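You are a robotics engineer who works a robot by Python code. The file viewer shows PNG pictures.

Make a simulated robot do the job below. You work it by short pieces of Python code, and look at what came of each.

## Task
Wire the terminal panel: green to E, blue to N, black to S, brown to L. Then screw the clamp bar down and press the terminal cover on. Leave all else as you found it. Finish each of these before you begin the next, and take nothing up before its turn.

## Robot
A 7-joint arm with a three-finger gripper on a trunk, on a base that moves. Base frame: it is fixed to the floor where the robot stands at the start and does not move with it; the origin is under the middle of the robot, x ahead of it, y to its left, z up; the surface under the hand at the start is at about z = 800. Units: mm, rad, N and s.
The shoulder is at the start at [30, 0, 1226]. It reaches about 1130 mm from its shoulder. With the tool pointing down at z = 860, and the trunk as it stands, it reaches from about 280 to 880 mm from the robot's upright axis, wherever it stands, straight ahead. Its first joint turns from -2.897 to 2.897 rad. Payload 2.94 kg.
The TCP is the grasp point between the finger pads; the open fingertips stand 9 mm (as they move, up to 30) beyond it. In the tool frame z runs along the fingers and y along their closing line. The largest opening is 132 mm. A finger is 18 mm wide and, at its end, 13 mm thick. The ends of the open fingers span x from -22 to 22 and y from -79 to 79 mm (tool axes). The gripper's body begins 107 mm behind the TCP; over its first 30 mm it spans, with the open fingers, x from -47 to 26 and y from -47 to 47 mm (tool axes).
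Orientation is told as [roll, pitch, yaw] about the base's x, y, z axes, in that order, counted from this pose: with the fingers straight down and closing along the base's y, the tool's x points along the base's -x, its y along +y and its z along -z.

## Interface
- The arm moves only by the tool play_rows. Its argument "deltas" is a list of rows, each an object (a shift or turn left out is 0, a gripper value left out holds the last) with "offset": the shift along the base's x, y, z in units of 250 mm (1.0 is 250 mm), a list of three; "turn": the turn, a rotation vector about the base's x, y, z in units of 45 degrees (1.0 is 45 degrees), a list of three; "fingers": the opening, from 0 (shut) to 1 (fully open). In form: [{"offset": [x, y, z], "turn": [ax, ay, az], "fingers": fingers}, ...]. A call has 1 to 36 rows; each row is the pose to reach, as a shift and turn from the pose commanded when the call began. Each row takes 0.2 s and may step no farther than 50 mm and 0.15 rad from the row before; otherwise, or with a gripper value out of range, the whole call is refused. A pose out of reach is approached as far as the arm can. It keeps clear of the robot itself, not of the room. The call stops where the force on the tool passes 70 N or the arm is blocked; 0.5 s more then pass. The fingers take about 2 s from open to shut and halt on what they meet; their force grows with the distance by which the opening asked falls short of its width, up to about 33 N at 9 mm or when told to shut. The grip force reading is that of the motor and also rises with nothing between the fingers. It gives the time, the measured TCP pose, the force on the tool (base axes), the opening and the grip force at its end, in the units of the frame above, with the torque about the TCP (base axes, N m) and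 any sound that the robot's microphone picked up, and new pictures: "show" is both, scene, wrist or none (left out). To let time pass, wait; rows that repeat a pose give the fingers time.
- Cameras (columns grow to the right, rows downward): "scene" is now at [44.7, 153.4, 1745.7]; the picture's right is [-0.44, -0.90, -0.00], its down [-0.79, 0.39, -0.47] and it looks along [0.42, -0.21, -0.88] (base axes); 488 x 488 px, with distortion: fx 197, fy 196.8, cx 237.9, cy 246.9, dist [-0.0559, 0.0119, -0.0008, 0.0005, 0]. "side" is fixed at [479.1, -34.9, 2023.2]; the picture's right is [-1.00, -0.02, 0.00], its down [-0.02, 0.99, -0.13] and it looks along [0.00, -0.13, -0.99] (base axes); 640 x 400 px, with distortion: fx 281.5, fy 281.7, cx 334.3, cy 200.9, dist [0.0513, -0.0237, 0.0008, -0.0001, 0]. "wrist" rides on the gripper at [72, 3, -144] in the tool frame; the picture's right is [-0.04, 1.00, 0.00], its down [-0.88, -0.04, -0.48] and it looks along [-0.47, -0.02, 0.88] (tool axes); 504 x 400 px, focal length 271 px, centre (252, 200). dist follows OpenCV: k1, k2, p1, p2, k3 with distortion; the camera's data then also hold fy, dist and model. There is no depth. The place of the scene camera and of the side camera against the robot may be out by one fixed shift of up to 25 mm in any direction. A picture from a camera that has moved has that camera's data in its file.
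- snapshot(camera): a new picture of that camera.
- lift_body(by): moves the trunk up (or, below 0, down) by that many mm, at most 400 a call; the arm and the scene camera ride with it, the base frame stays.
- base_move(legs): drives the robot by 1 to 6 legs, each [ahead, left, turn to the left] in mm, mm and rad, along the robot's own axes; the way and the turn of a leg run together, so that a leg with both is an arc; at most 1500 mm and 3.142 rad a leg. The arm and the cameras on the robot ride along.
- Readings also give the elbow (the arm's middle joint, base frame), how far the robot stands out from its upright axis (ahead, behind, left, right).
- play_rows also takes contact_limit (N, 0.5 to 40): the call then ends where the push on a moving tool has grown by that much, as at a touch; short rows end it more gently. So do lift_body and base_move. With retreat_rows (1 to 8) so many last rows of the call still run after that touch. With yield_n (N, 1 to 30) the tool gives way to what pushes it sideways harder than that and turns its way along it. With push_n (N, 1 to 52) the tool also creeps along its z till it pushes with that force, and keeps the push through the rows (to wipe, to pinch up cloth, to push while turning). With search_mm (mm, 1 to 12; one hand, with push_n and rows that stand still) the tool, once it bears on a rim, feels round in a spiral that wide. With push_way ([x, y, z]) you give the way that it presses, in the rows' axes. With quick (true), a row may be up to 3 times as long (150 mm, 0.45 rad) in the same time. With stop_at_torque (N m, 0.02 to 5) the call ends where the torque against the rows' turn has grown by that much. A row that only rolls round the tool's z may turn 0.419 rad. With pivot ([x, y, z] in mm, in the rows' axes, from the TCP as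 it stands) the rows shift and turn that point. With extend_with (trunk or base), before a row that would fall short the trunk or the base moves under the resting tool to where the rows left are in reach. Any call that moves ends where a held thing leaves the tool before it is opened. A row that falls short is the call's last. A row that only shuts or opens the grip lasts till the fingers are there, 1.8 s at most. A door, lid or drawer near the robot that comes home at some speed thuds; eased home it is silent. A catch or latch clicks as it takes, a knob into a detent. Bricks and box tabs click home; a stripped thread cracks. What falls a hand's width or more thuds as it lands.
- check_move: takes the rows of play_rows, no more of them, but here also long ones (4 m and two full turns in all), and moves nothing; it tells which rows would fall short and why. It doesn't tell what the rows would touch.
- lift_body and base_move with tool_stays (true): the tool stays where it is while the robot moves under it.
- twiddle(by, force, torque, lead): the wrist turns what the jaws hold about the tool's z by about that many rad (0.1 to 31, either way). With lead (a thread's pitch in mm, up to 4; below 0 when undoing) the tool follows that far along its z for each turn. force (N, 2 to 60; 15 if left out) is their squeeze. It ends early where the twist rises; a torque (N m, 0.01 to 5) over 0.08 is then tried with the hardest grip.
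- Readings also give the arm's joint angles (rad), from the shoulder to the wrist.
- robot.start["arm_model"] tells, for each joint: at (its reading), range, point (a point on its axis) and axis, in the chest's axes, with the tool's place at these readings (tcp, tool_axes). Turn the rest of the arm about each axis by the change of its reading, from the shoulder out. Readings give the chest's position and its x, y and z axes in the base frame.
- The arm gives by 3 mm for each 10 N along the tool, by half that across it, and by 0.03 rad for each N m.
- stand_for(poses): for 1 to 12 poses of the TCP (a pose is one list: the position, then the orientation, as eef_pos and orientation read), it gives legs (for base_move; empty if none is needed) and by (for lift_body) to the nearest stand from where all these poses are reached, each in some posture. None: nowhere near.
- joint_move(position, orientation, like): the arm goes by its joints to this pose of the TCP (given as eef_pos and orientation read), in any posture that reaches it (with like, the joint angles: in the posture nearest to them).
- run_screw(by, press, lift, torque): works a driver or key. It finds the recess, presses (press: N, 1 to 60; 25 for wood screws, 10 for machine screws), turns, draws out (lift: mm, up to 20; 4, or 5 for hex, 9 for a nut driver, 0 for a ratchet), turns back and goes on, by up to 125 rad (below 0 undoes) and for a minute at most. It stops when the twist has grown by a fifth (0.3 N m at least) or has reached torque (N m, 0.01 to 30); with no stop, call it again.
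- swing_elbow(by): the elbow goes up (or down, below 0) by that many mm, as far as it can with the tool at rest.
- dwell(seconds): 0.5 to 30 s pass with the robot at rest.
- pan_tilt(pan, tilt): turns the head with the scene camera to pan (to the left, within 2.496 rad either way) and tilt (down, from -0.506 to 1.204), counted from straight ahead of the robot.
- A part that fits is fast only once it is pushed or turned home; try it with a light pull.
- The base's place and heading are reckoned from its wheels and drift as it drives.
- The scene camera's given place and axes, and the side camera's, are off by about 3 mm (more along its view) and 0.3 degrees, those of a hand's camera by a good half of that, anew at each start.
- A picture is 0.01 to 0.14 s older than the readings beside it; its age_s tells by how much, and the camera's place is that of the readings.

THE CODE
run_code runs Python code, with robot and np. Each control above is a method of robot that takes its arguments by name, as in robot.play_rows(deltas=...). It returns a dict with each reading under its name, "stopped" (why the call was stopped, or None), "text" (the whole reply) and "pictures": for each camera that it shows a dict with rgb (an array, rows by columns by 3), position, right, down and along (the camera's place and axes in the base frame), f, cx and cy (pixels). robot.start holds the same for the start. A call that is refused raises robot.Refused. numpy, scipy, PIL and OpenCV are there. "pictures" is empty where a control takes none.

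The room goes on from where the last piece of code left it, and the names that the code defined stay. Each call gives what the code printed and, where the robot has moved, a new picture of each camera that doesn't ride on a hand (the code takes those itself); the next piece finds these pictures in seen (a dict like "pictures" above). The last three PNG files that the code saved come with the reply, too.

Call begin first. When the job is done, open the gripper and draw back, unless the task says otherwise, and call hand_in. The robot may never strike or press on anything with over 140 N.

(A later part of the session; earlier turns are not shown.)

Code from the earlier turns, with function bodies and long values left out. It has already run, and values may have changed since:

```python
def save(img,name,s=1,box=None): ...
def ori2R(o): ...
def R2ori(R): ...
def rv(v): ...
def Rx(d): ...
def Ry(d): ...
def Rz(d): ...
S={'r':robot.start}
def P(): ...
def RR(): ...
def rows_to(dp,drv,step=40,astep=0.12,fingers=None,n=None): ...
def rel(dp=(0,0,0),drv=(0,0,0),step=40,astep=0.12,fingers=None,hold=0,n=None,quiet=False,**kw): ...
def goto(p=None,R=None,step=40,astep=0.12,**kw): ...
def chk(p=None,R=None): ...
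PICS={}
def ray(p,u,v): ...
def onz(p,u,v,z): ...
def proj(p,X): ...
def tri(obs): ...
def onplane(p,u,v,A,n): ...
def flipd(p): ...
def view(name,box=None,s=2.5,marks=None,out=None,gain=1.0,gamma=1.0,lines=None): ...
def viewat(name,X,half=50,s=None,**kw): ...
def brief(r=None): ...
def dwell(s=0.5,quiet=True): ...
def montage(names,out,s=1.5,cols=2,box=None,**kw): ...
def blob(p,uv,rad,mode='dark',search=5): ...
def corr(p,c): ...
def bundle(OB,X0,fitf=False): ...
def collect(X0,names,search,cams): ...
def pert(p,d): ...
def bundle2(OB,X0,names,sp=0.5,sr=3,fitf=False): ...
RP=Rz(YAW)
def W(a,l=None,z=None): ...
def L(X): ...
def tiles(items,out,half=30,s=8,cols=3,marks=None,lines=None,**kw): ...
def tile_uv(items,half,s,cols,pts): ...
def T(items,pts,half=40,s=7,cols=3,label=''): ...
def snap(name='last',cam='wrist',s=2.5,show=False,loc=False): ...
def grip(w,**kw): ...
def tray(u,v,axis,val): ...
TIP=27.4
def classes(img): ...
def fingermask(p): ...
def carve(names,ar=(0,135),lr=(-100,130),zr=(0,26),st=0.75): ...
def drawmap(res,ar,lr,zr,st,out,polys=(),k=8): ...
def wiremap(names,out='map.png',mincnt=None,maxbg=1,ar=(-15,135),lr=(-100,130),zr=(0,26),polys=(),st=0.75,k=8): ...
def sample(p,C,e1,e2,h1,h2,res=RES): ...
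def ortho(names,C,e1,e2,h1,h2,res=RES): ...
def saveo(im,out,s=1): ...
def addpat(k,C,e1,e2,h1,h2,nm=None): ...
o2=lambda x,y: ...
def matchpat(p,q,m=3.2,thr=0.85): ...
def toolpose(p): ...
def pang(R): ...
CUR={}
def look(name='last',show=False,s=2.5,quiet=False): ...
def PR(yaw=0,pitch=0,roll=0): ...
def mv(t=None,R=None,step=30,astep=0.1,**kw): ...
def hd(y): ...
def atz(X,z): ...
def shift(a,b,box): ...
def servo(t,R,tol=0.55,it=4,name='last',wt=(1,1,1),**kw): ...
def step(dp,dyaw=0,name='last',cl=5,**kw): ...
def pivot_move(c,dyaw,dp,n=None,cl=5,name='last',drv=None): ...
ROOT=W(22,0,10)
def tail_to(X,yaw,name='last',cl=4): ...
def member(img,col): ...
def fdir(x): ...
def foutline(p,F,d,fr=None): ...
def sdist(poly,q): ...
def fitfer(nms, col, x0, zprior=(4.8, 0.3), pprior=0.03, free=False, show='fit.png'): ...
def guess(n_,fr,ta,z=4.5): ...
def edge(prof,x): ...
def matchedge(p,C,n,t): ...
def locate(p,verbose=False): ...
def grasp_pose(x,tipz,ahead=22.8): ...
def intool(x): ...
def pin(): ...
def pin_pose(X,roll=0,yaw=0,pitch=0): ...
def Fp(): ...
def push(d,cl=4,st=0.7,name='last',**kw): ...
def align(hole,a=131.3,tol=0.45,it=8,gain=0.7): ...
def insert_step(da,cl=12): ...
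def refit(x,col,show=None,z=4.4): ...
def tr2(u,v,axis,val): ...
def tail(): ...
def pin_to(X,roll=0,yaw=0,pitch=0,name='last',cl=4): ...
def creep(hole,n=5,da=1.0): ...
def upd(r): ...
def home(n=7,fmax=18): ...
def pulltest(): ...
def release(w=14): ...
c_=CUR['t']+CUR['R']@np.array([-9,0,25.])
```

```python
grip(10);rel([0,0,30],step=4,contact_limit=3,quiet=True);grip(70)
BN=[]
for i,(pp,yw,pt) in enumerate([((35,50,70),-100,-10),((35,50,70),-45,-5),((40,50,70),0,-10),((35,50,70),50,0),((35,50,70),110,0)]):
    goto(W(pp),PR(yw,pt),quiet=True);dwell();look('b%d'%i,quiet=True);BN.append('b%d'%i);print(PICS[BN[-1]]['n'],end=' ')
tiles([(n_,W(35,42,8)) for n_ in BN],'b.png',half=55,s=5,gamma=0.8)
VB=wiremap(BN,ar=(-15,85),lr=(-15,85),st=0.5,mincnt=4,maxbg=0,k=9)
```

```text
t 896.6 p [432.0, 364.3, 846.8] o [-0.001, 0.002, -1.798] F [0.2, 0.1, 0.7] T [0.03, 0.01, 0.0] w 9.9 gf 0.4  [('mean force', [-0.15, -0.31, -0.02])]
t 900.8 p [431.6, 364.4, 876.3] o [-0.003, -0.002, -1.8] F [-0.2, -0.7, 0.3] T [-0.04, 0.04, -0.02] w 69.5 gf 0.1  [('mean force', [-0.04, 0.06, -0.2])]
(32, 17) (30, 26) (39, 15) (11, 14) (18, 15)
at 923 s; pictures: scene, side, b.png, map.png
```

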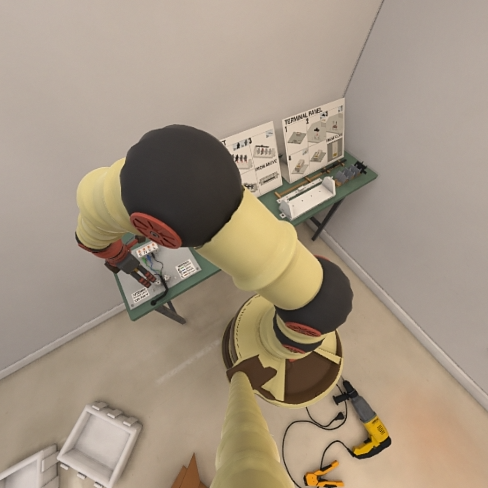

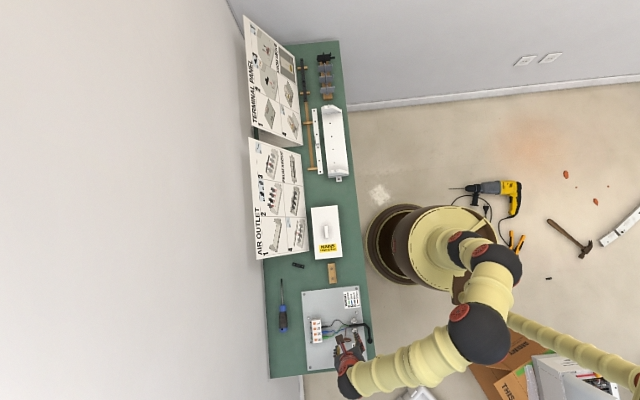

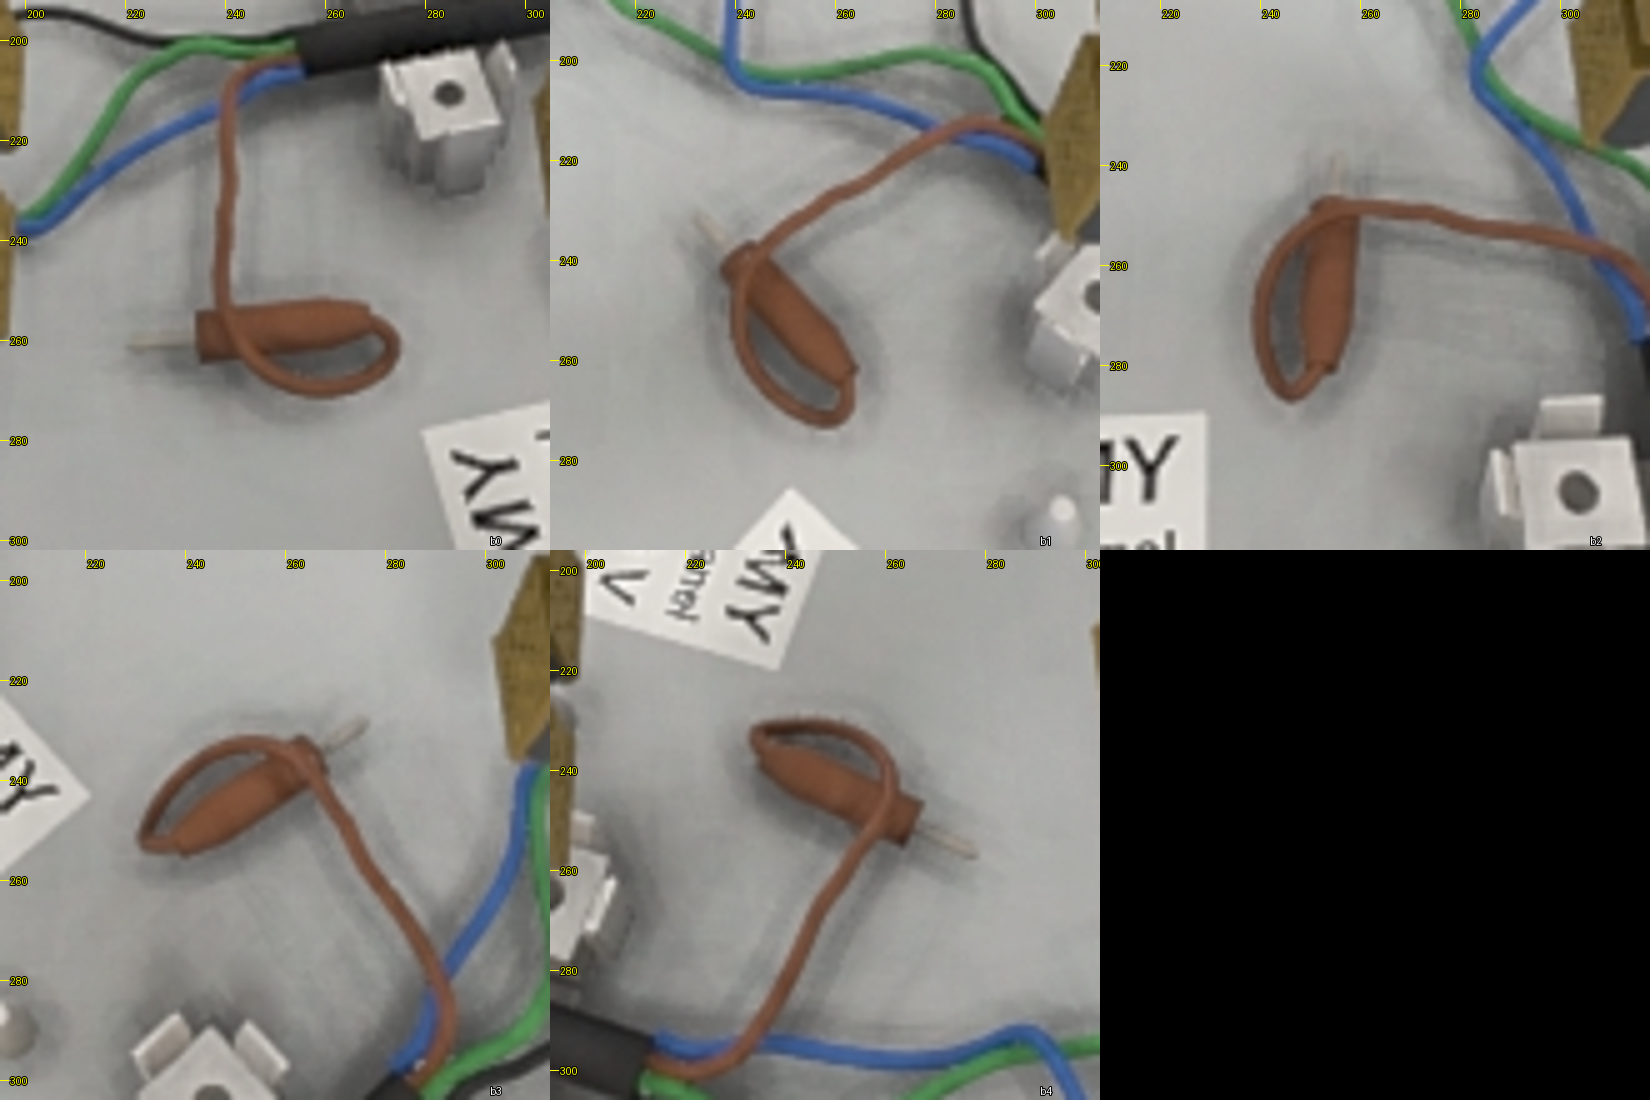

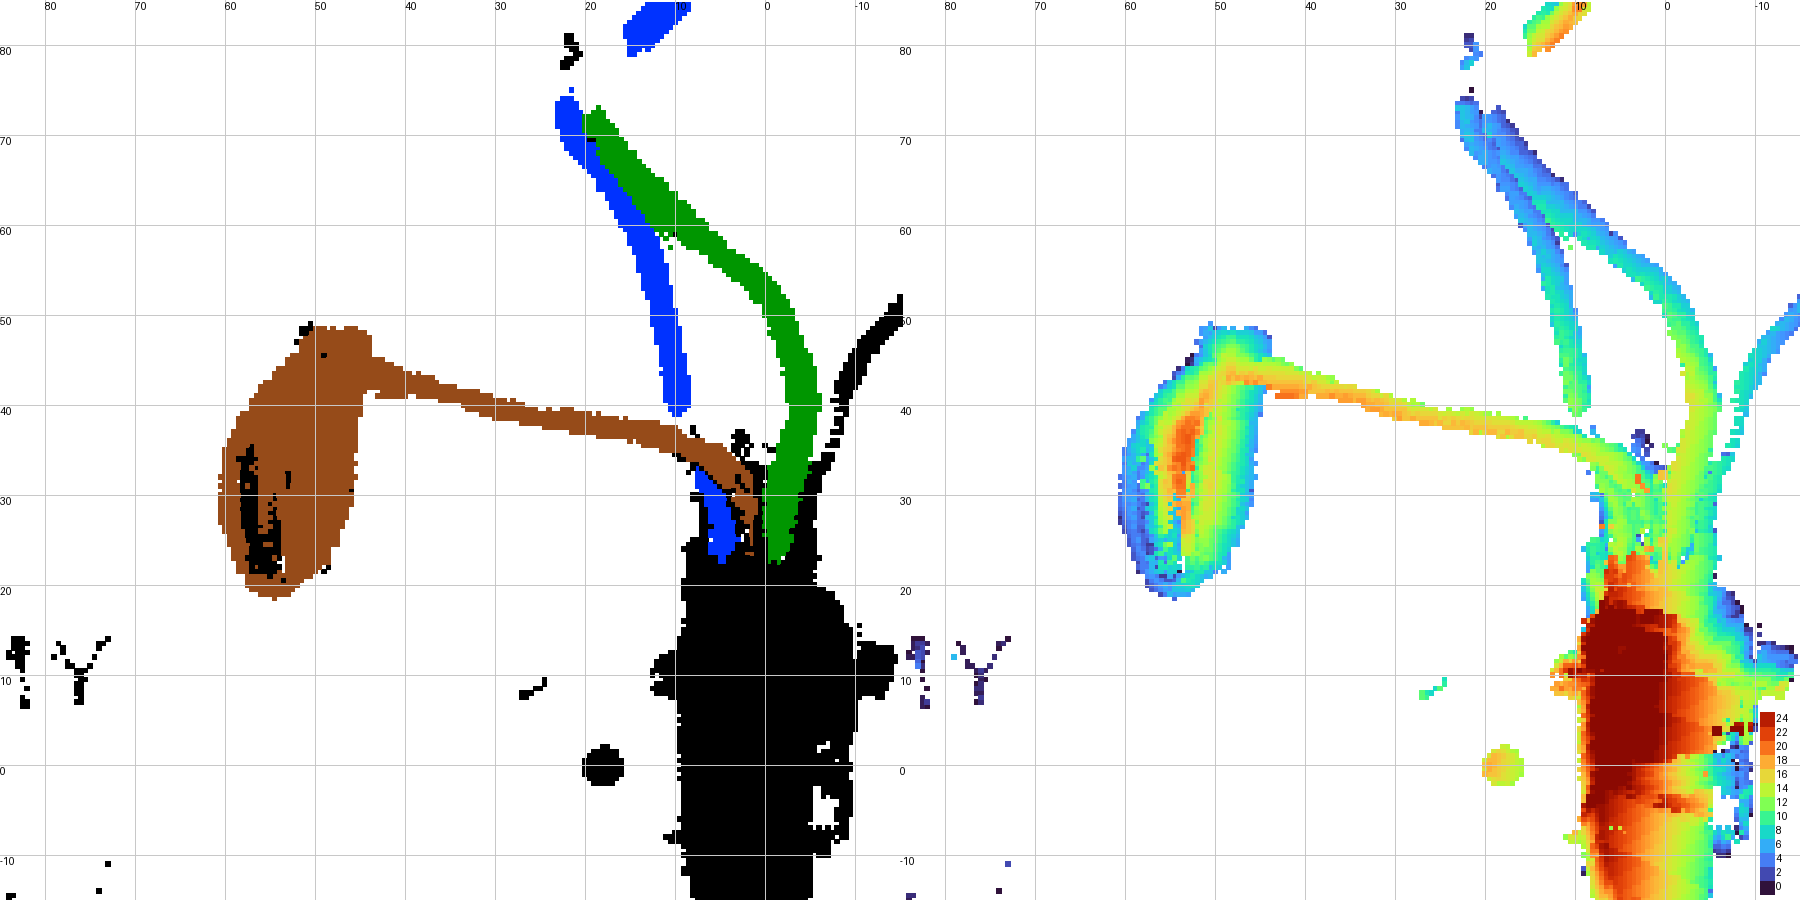

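```python
xr=fitfer(['b0','b1','b4','b3'],'brown',[48.5,47.5,4.4,np.radians(-8),0],zprior=(4.4,1),pprior=0.1,show='b.png')
grip(13)
hy=np.degrees(xr[3]);Fb=W(xr[:3])
def flip_pose(edge_s,tipz): return atz(Fb+hd(hy)*(edge_s-22),TIP+tipz),PR(hy+180)
look(quiet=True)
t,R=flip_pose(-8.5,30);chk(t,R);mv(t,R,quiet=True);dwell();look(quiet=True)
t,R=flip_pose(-8.5,18);servo(t,R,step=4,contact_limit=3,it=3)
print(S['r']['joint angles'])
view('last',(180,190,330,330),6,out='a.png',gamma=0.7,marks=[Fb,Fb-hd(hy)*26.5])
```

```text
brown front [47.84 47.5   4.77] heading -8.1 pitch -2.7 [] cost 0.17
t 926.9 p [426.1, 369.4, 877.4] o [0.003, 0.001, 2.039] F [0.0, 0.8, 0.8] T [-0.01, 0.02, 0.0] w 13.0 gf 0.3  [('mean force', [0.07, 0.08, -0.09])]
every row is in reach
servo 3 TCP [18.02 51.9  45.32] err [ 0.38  0.1  -0.08] rpy [-1.5000e-01  1.7000e-01  1.7186e+02] n (22, 12) F [0.12, 0.14, -0.02]
[-0.775, 0.199, 0.499, 1.73, 0.0, 0.703, -2.342]
at 943 s; pictures: scene, side, b.png, a.png
```

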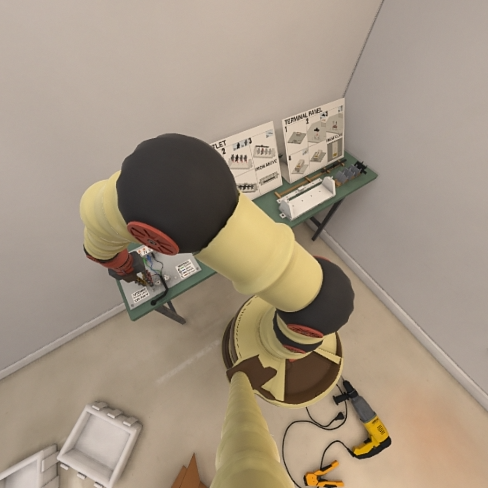

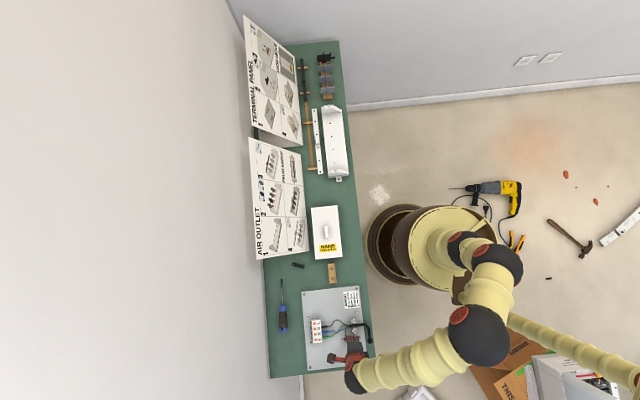

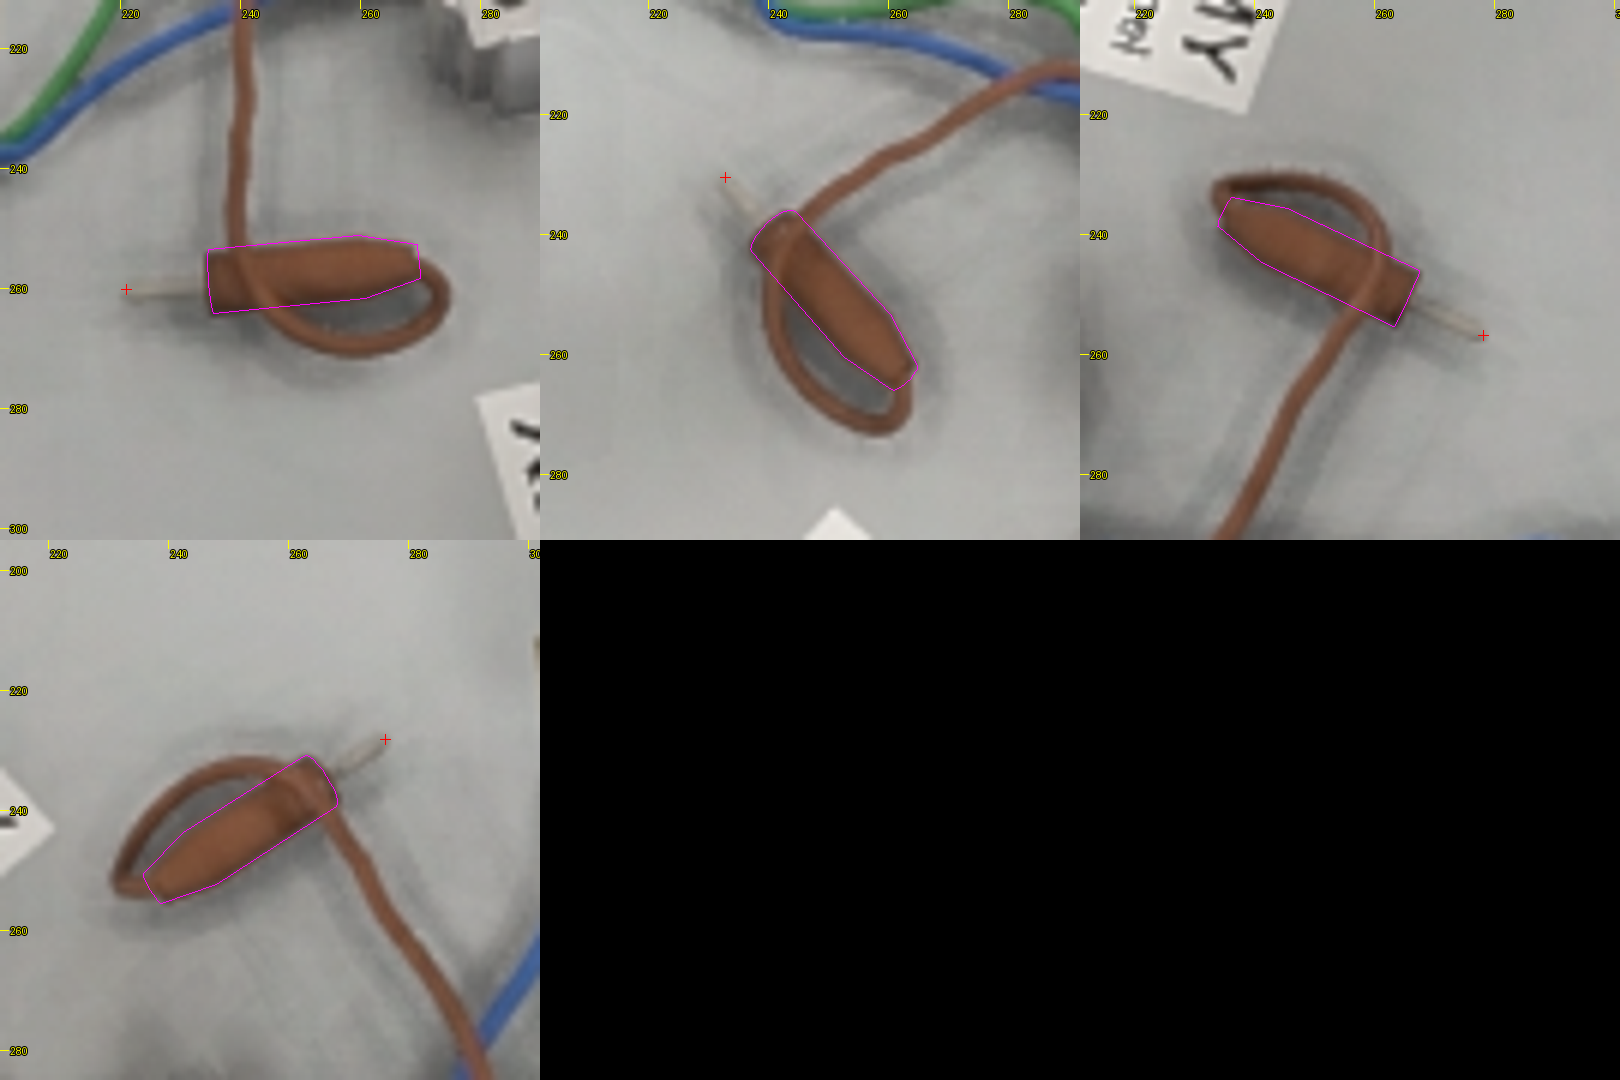

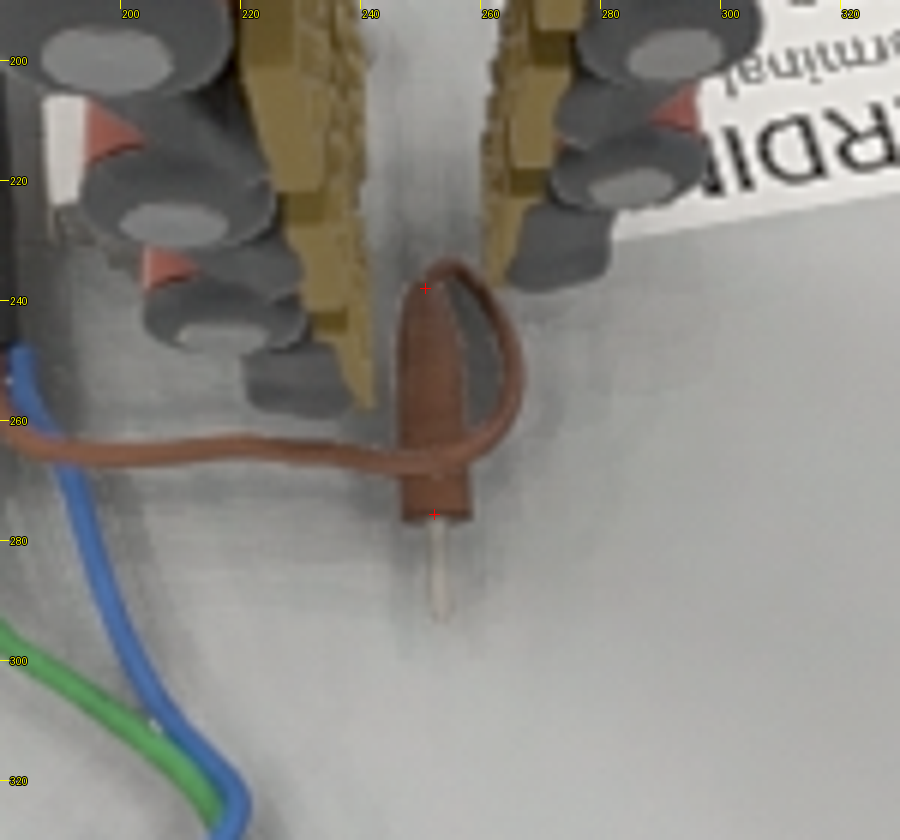

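```python
t,R=flip_pose(-8.3,8.5);mv(t,None,step=1.5,contact_limit=3,quiet=True);dwell();look('v1')
t,R=flip_pose(-5.3,7.5);mv(t,None,step=1,contact_limit=3,quiet=True);dwell();look('v2');print(Fp())
t,R=flip_pose(-5.3,2.9);mv(t,None,step=1,contact_limit=4,quiet=True);dwell();look('v3');print(Fp())
montage(['v1','v2','v3'],'a.png',s=6,box=(205,200,305,310),gamma=0.7,cols=3)
```

```text
v1 TCP(panel) [16.62 52.56 35.29] rpy [-1.5000e-01  1.9000e-01  1.7187e+02] n (20, 12) rms 0.04 | read [17.3 52.2 36.2]
v2 TCP(panel) [21.53 50.59 36.14] rpy [-1.6000e-01  1.8000e-01  1.7187e+02] n (21, 12) rms 0.04 | read [22.  51.4 36.4]
[-0.1 -0.1 -0.6]
v3 TCP(panel) [19.8  50.35 30.28] rpy [ -0.22   0.25 171.86] n (19, 12) rms 0.04 | read [21.4 51.2 30.1]
[0.7 0.1 1.8]
at 957 s; pictures: scene, side, a.png
```

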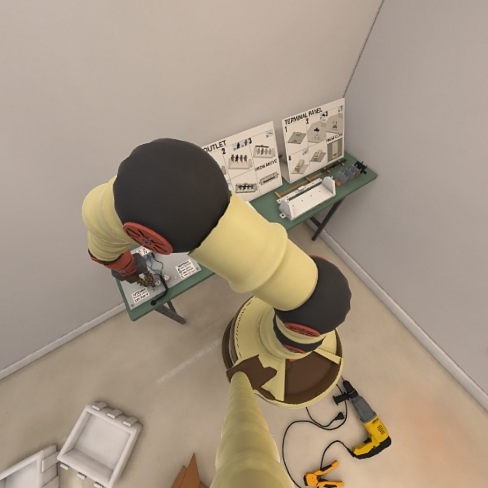

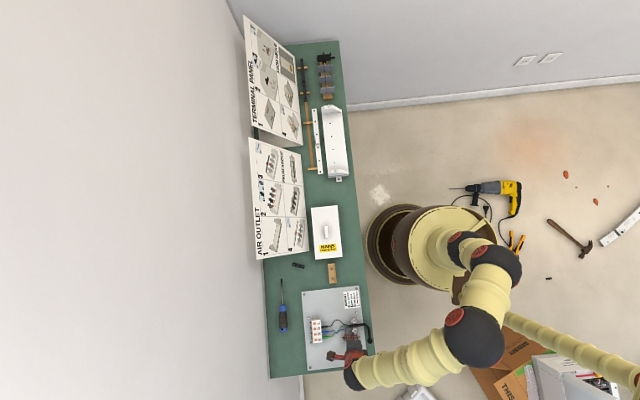

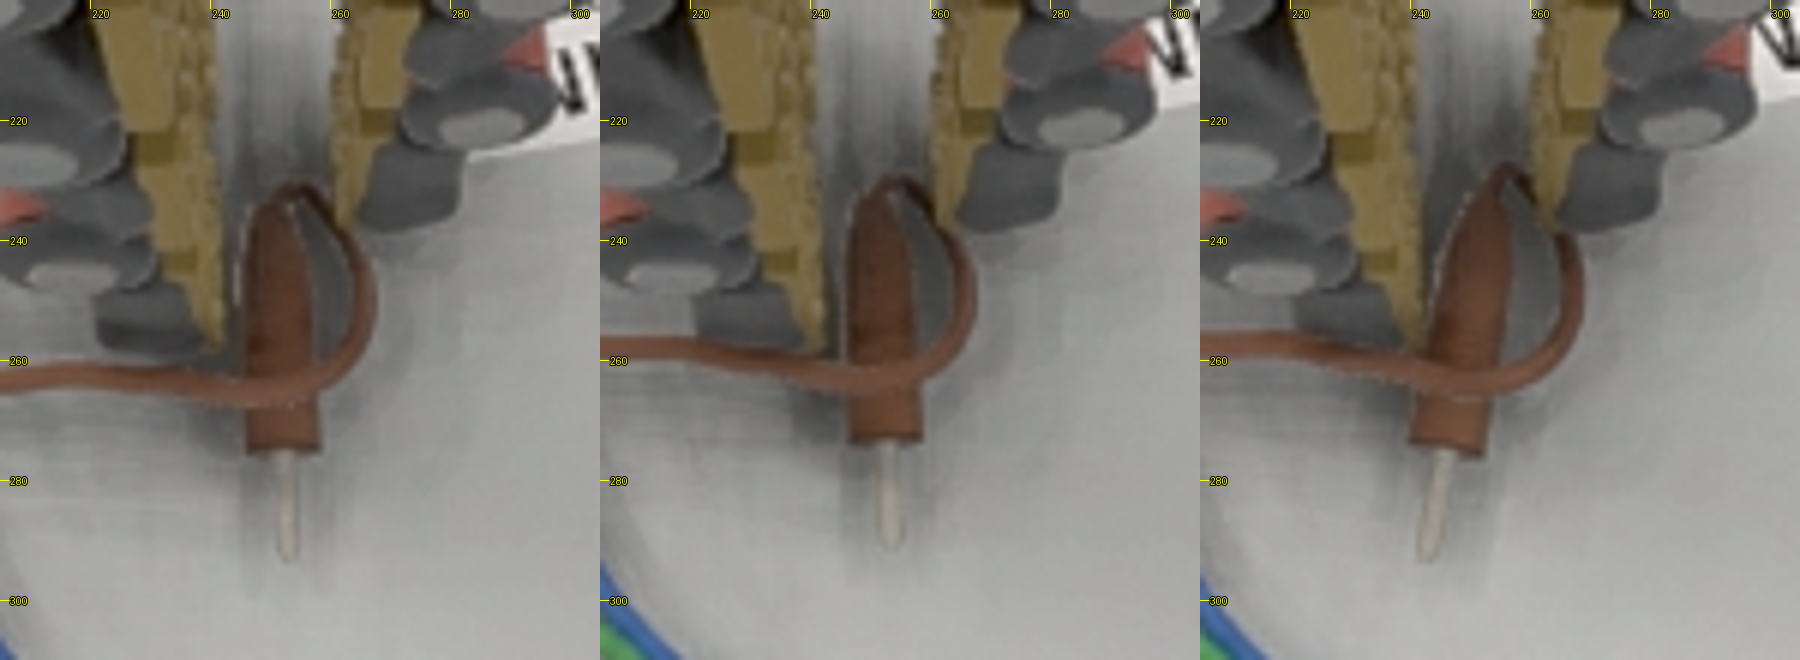

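```python
grip(4);dwell(0.7,False);look('v1')
montage(['v3','v1'],'a.png',s=8,box=(205,200,305,310),gamma=0.7,cols=2)
```

```text
t 957.5 p [411.3, 369.6, 836.3] o [-0.002, 0.003, 3.116] F [-0.4, 0.4, -0.5] T [0.0, -0.03, 0.0] w 5.5 gf 6.7  [('mean force', [0.12, 0.05, 0.74])]
t 958.2 p [411.4, 369.7, 836.5] o [-0.004, 0.005, 3.116] F [-0.6, -0.2, -0.9] T [0.04, 0.01, 0.03] w 5.5 gf 6.6  [('mean force', [-0.07, -0.25, 0.28])]
v1 TCP(panel) [20.24 50.3  30.49] rpy [-1.5000e-01  1.7000e-01  1.7186e+02] n (20, 12) rms 0.04 | read [21.9 51.2 30.4]
at 958 s; pictures: scene, side, a.png
```

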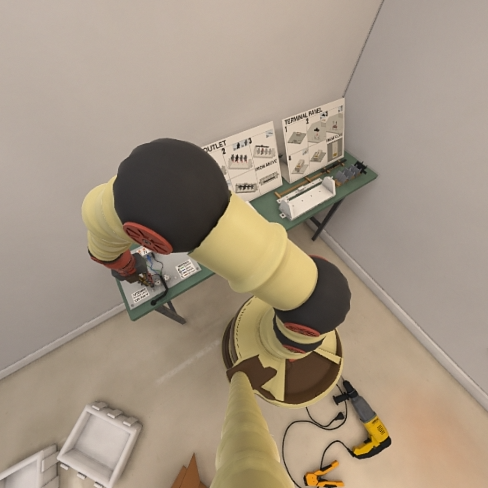

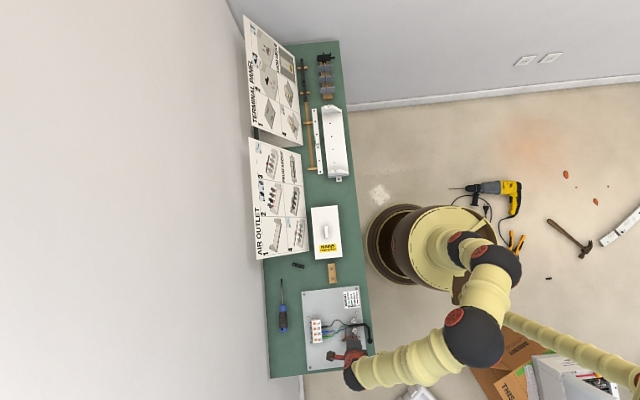

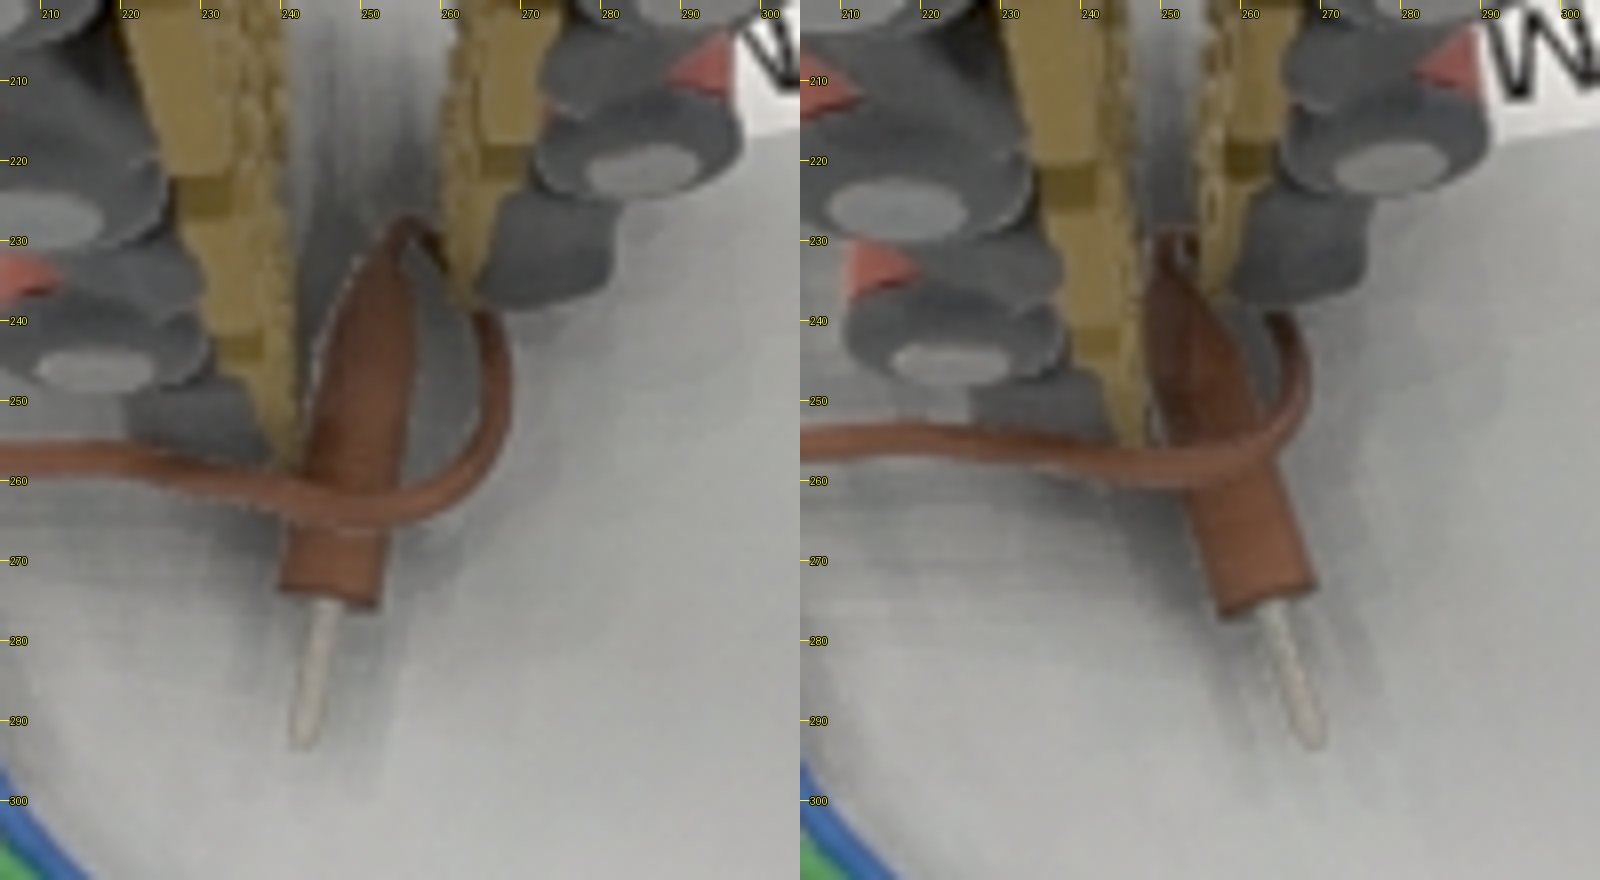

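```python
c_=W(44,46,5)
pivot_move(c_,-45,[0,0,1.5],name='s1',cl=3)
pivot_move(c_,-45,RP@np.array([0,2,0]),name='s2',cl=3)
montage(['s1','s2'],'a.png',s=5,box=(170,190,330,350),gamma=0.7,cols=2)
```

```text
s1 TCP [30.6 67.  31.8] rpy [  0.    0.4 127.2] F(panel) [0.1 0.  0.1] w 5.5 n (3, 9) q7 -1.545
s2 TCP [49.5 72.5 32.3] rpy [-0.1  0.5 81.9] F(panel) [-0.  -0.4  0.2] w 5.5 n (18, 12) q7 -0.766
at 965 s; pictures: scene, side, a.png
```

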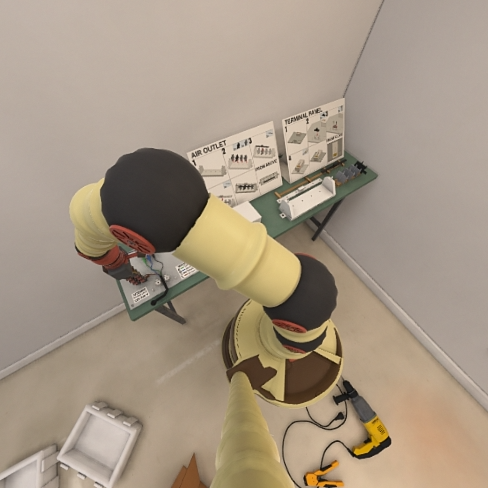

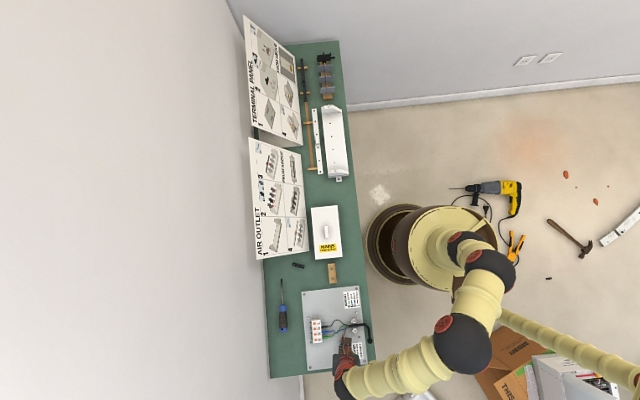

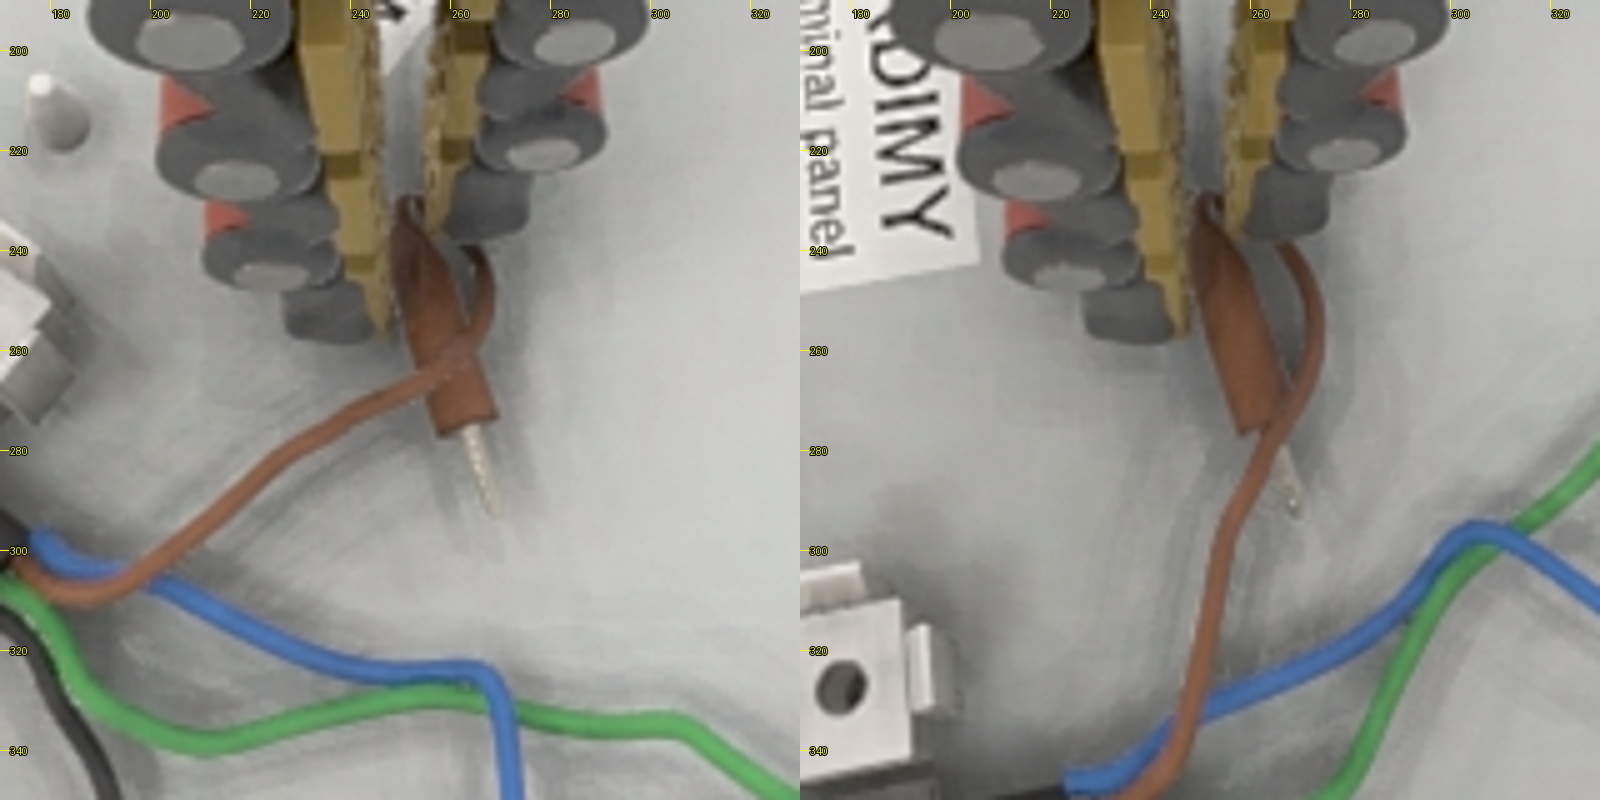

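```python
TL=np.array([5.5,0,26.]);PT=np.array([41,-9,26.])
pivot_move(tail(),-40,RP@np.array([5,-1,0]),name='s1',cl=3)
pivot_move(tail(),-60,RP@np.array([6,2,8]),name='s2',cl=3);print(L(tail()),np.linalg.norm(tail()-ROOT))
montage(['s1','s2'],'a.png',s=4,box=(150,150,380,350),gamma=0.7,cols=2)
```

```text
s1 TCP [58.1 69.1 31.1] rpy [-0.3  0.6 42. ] F(panel) [ 0.1 -0.1 -0. ] w 5.5 n (24, 12) q7 -0.086
s2 TCP [65.6 65.5 40.3] rpy [ -0.6   0.4 -17.9] F(panel) [-0.1 -0.  -0.1] w 5.5 n (24, 17) q7 0.935
[60.07353434 67.00095164 14.31445125] 77.18378085847908
at 972 s; pictures: scene, side, a.png
```

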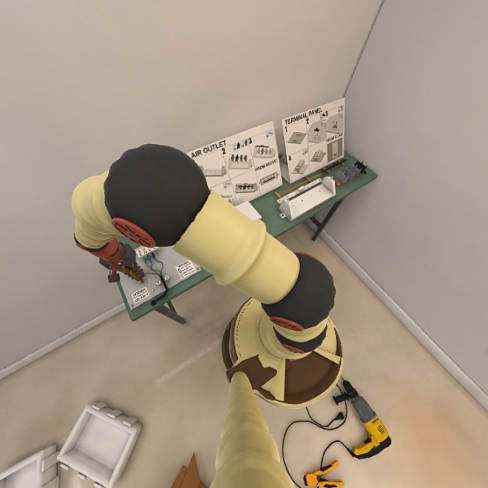

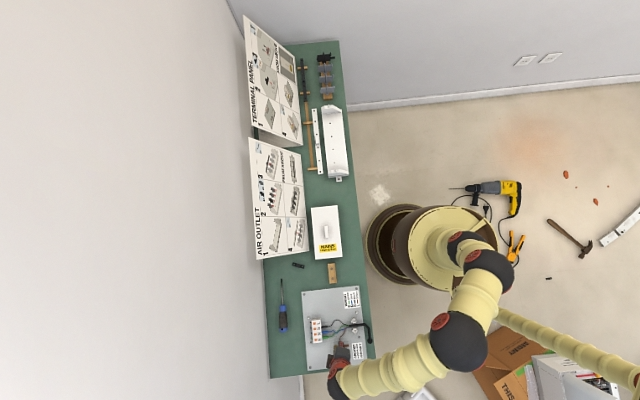

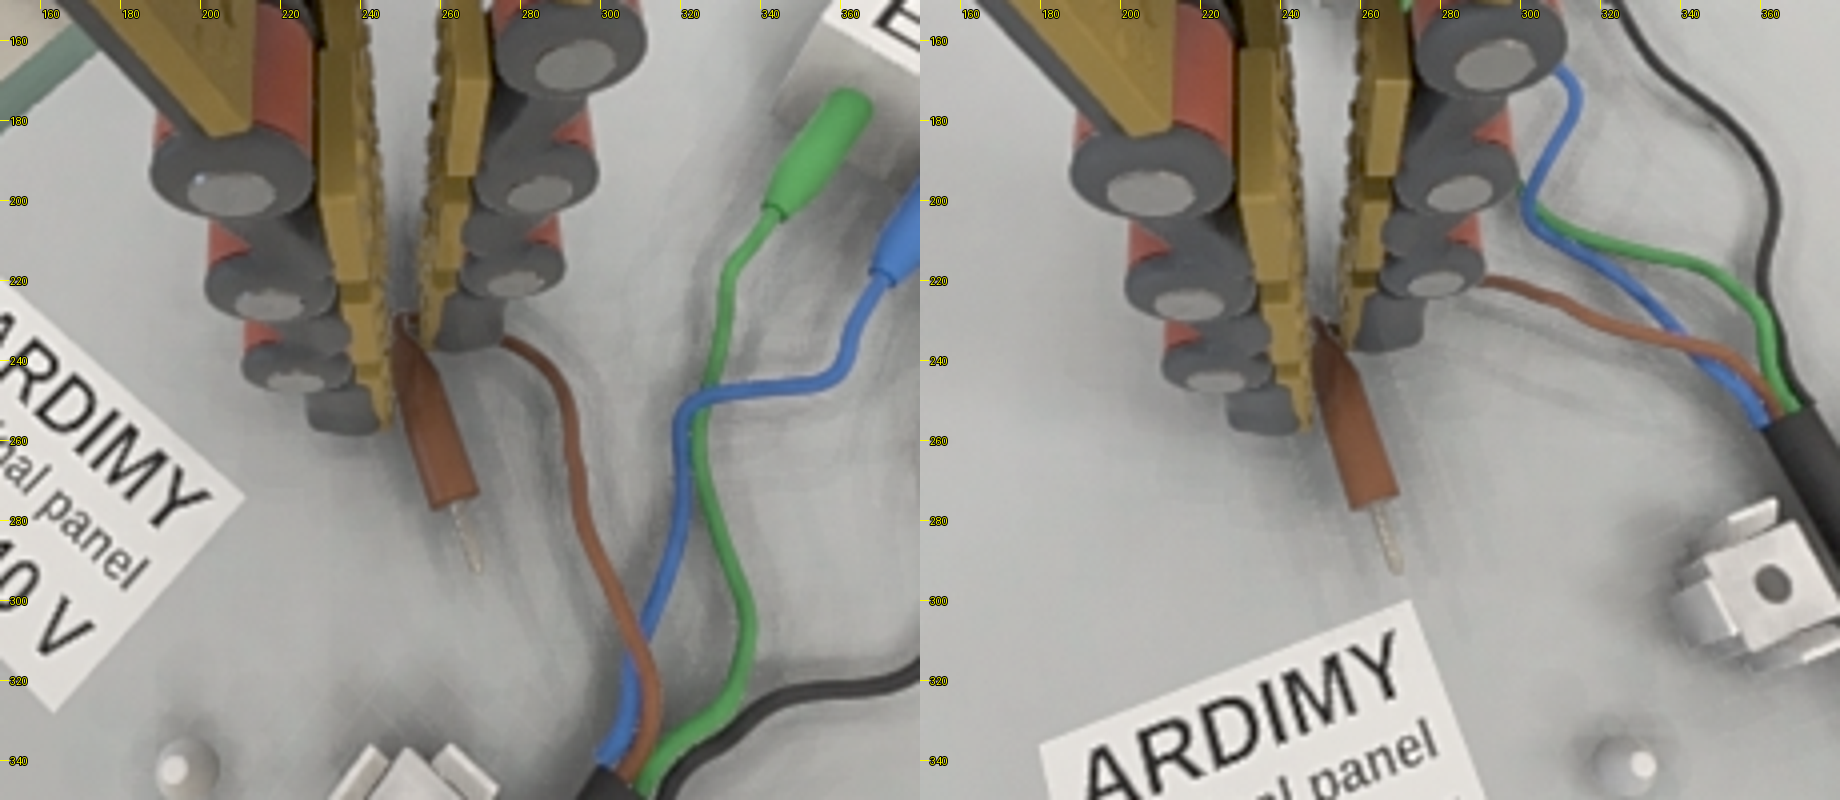

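```python
pivot_move(tail(),-55,RP@np.array([6,3,2]),name='s1',cl=3)
pivot_move(tail(),-58,RP@np.array([6,0,0]),name='s2',cl=3);print(L(tail()),np.linalg.norm(tail()-ROOT))
step(hd(55)*14,name='s3',cl=2,st=1);print(L(tail()),np.linalg.norm(tail()-ROOT))
montage(['s1','s2','s3'],'a.png',s=3,box=(150,100,350,320),gamma=0.7,cols=3)
```

```text
s1 TCP [67.  64.6 40.8] rpy [ -0.7   0.4 -73. ] F(panel) [ 0.3 -0.1  0.4] w 5.5 n (24, 20) q7 1.88
s2 TCP [68.1 66.3 42. ] rpy [  -0.3    0.3 -131. ] F(panel) [ 0.3 -0.2 -0.1] w 5.5 n (24, 16) q7 2.897
[71.67011383 70.61838609 15.98311467] 86.54406000854968
t 982.6 p [458.4, 398.0, 848.6] o [-0.004, 0.008, -2.169] F [-0.8, -2.5, -0.2] T [-0.06, 0.01, 0.02] w 5.5 gf 7.1 STOP stopped in row 11: the force on the tool changed by as much as was asked; the commanded pose now lies on the row's line, as far along as the tool got [('stopped in row 11', "the force on the tool changed by as much as was asked; the commanded pose now lies on the row's line, as far along as the tool got")]
s3 TCP [71.4 71.9 41.9] rpy [  -0.2    0.5 -131.1] F(panel) [-0.3 -1.4 -0.1] w 5.5 gf 7.0 n (24, 18)
[75.09569937 76.28317066 15.96513128] 93.13355039325823
at 983 s; pictures: scene, side, a.png
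```

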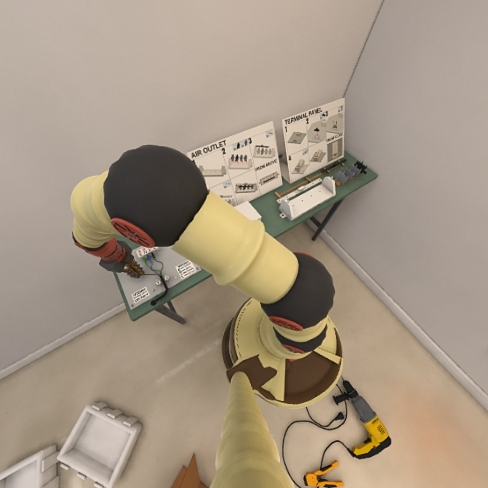

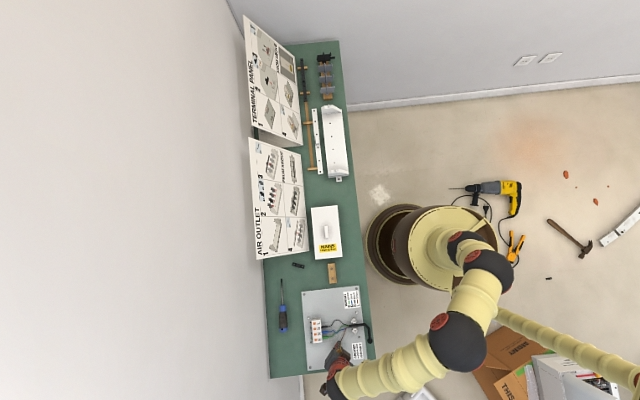

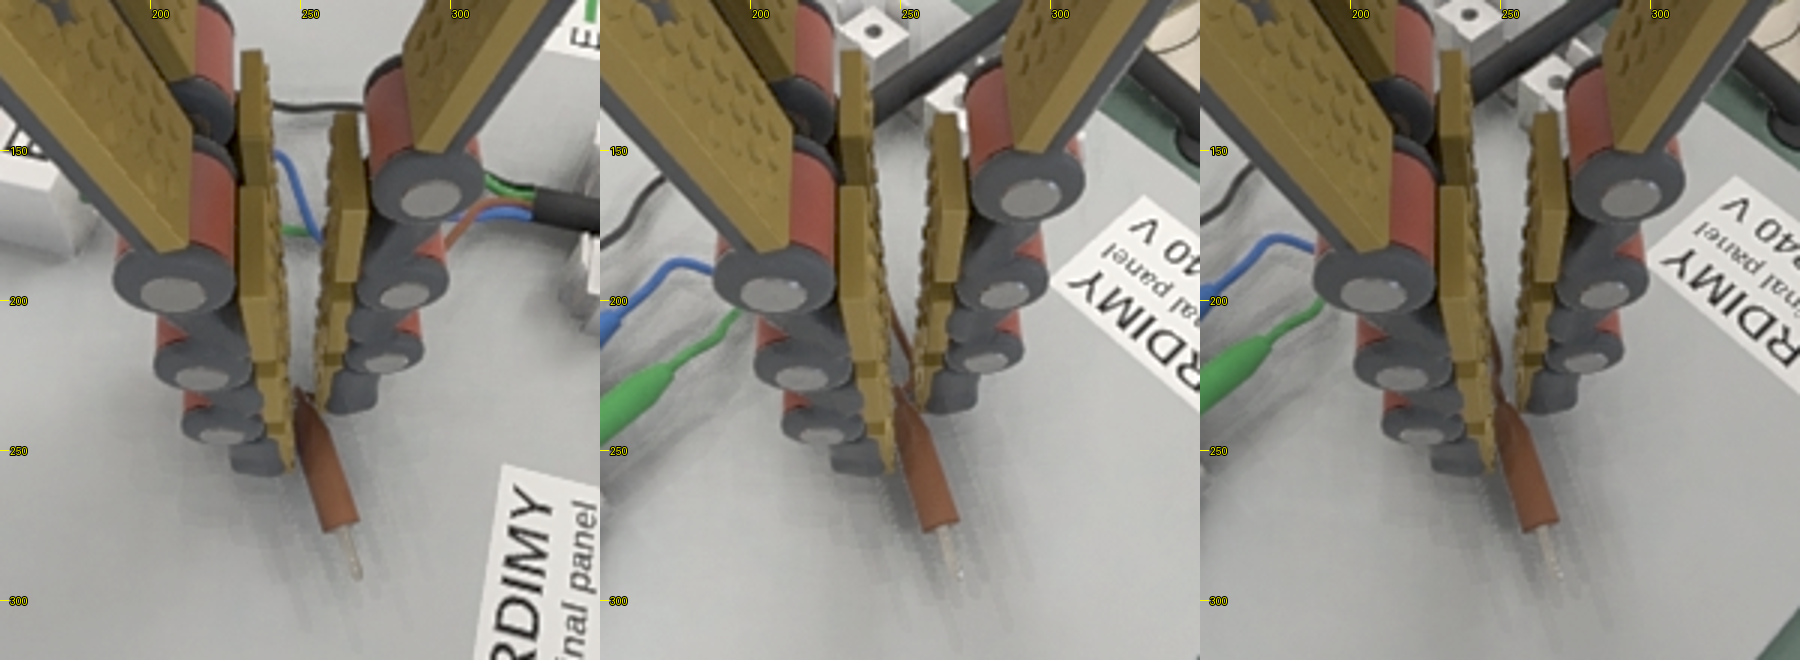

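```python
step(hd(55)*-2+[0,0,-11.5],name='s1',cl=3,st=1.5)
grip(14);rel([0,0,25],step=4,contact_limit=3,quiet=True);grip(30)
goto(W(78,80,62),PR(-30),quiet=True)
goto(W(76,80,60),PR(62),quiet=True);dwell();look('v1')
view('v1',(170,150,340,400),4,out='a.png',gamma=0.8)
```

```text
s1 TCP [71.8 70.  30.3] rpy [  -0.3    0.4 -131. ] F(panel) [ 0.1 -0.   0.8] w 5.5 gf 7.0 n (25, 15)
t 986.5 p [459.2, 395.9, 836.9] o [-0.009, 0.006, -2.167] F [-0.4, -0.3, 2.7] T [-0.06, 0.02, -0.01] w 14.0 gf 0.1  [('mean force', [-0.44, -0.24, 1.18])]
t 989.9 p [458.8, 395.6, 861.3] o [-0.007, 0.006, -2.167] F [-0.5, -0.5, -0.4] T [0.02, -0.04, 0.01] w 29.8 gf 0.0  [('mean force', [0.28, 0.11, -0.17])]
v1 TCP(panel) [76.19 79.21 60.  ] rpy [ 0.1   0.26 61.89] n (22, 13) rms 0.06 | read [77.  79.2 59.4]
at 997 s; pictures: scene, side, a.png
```

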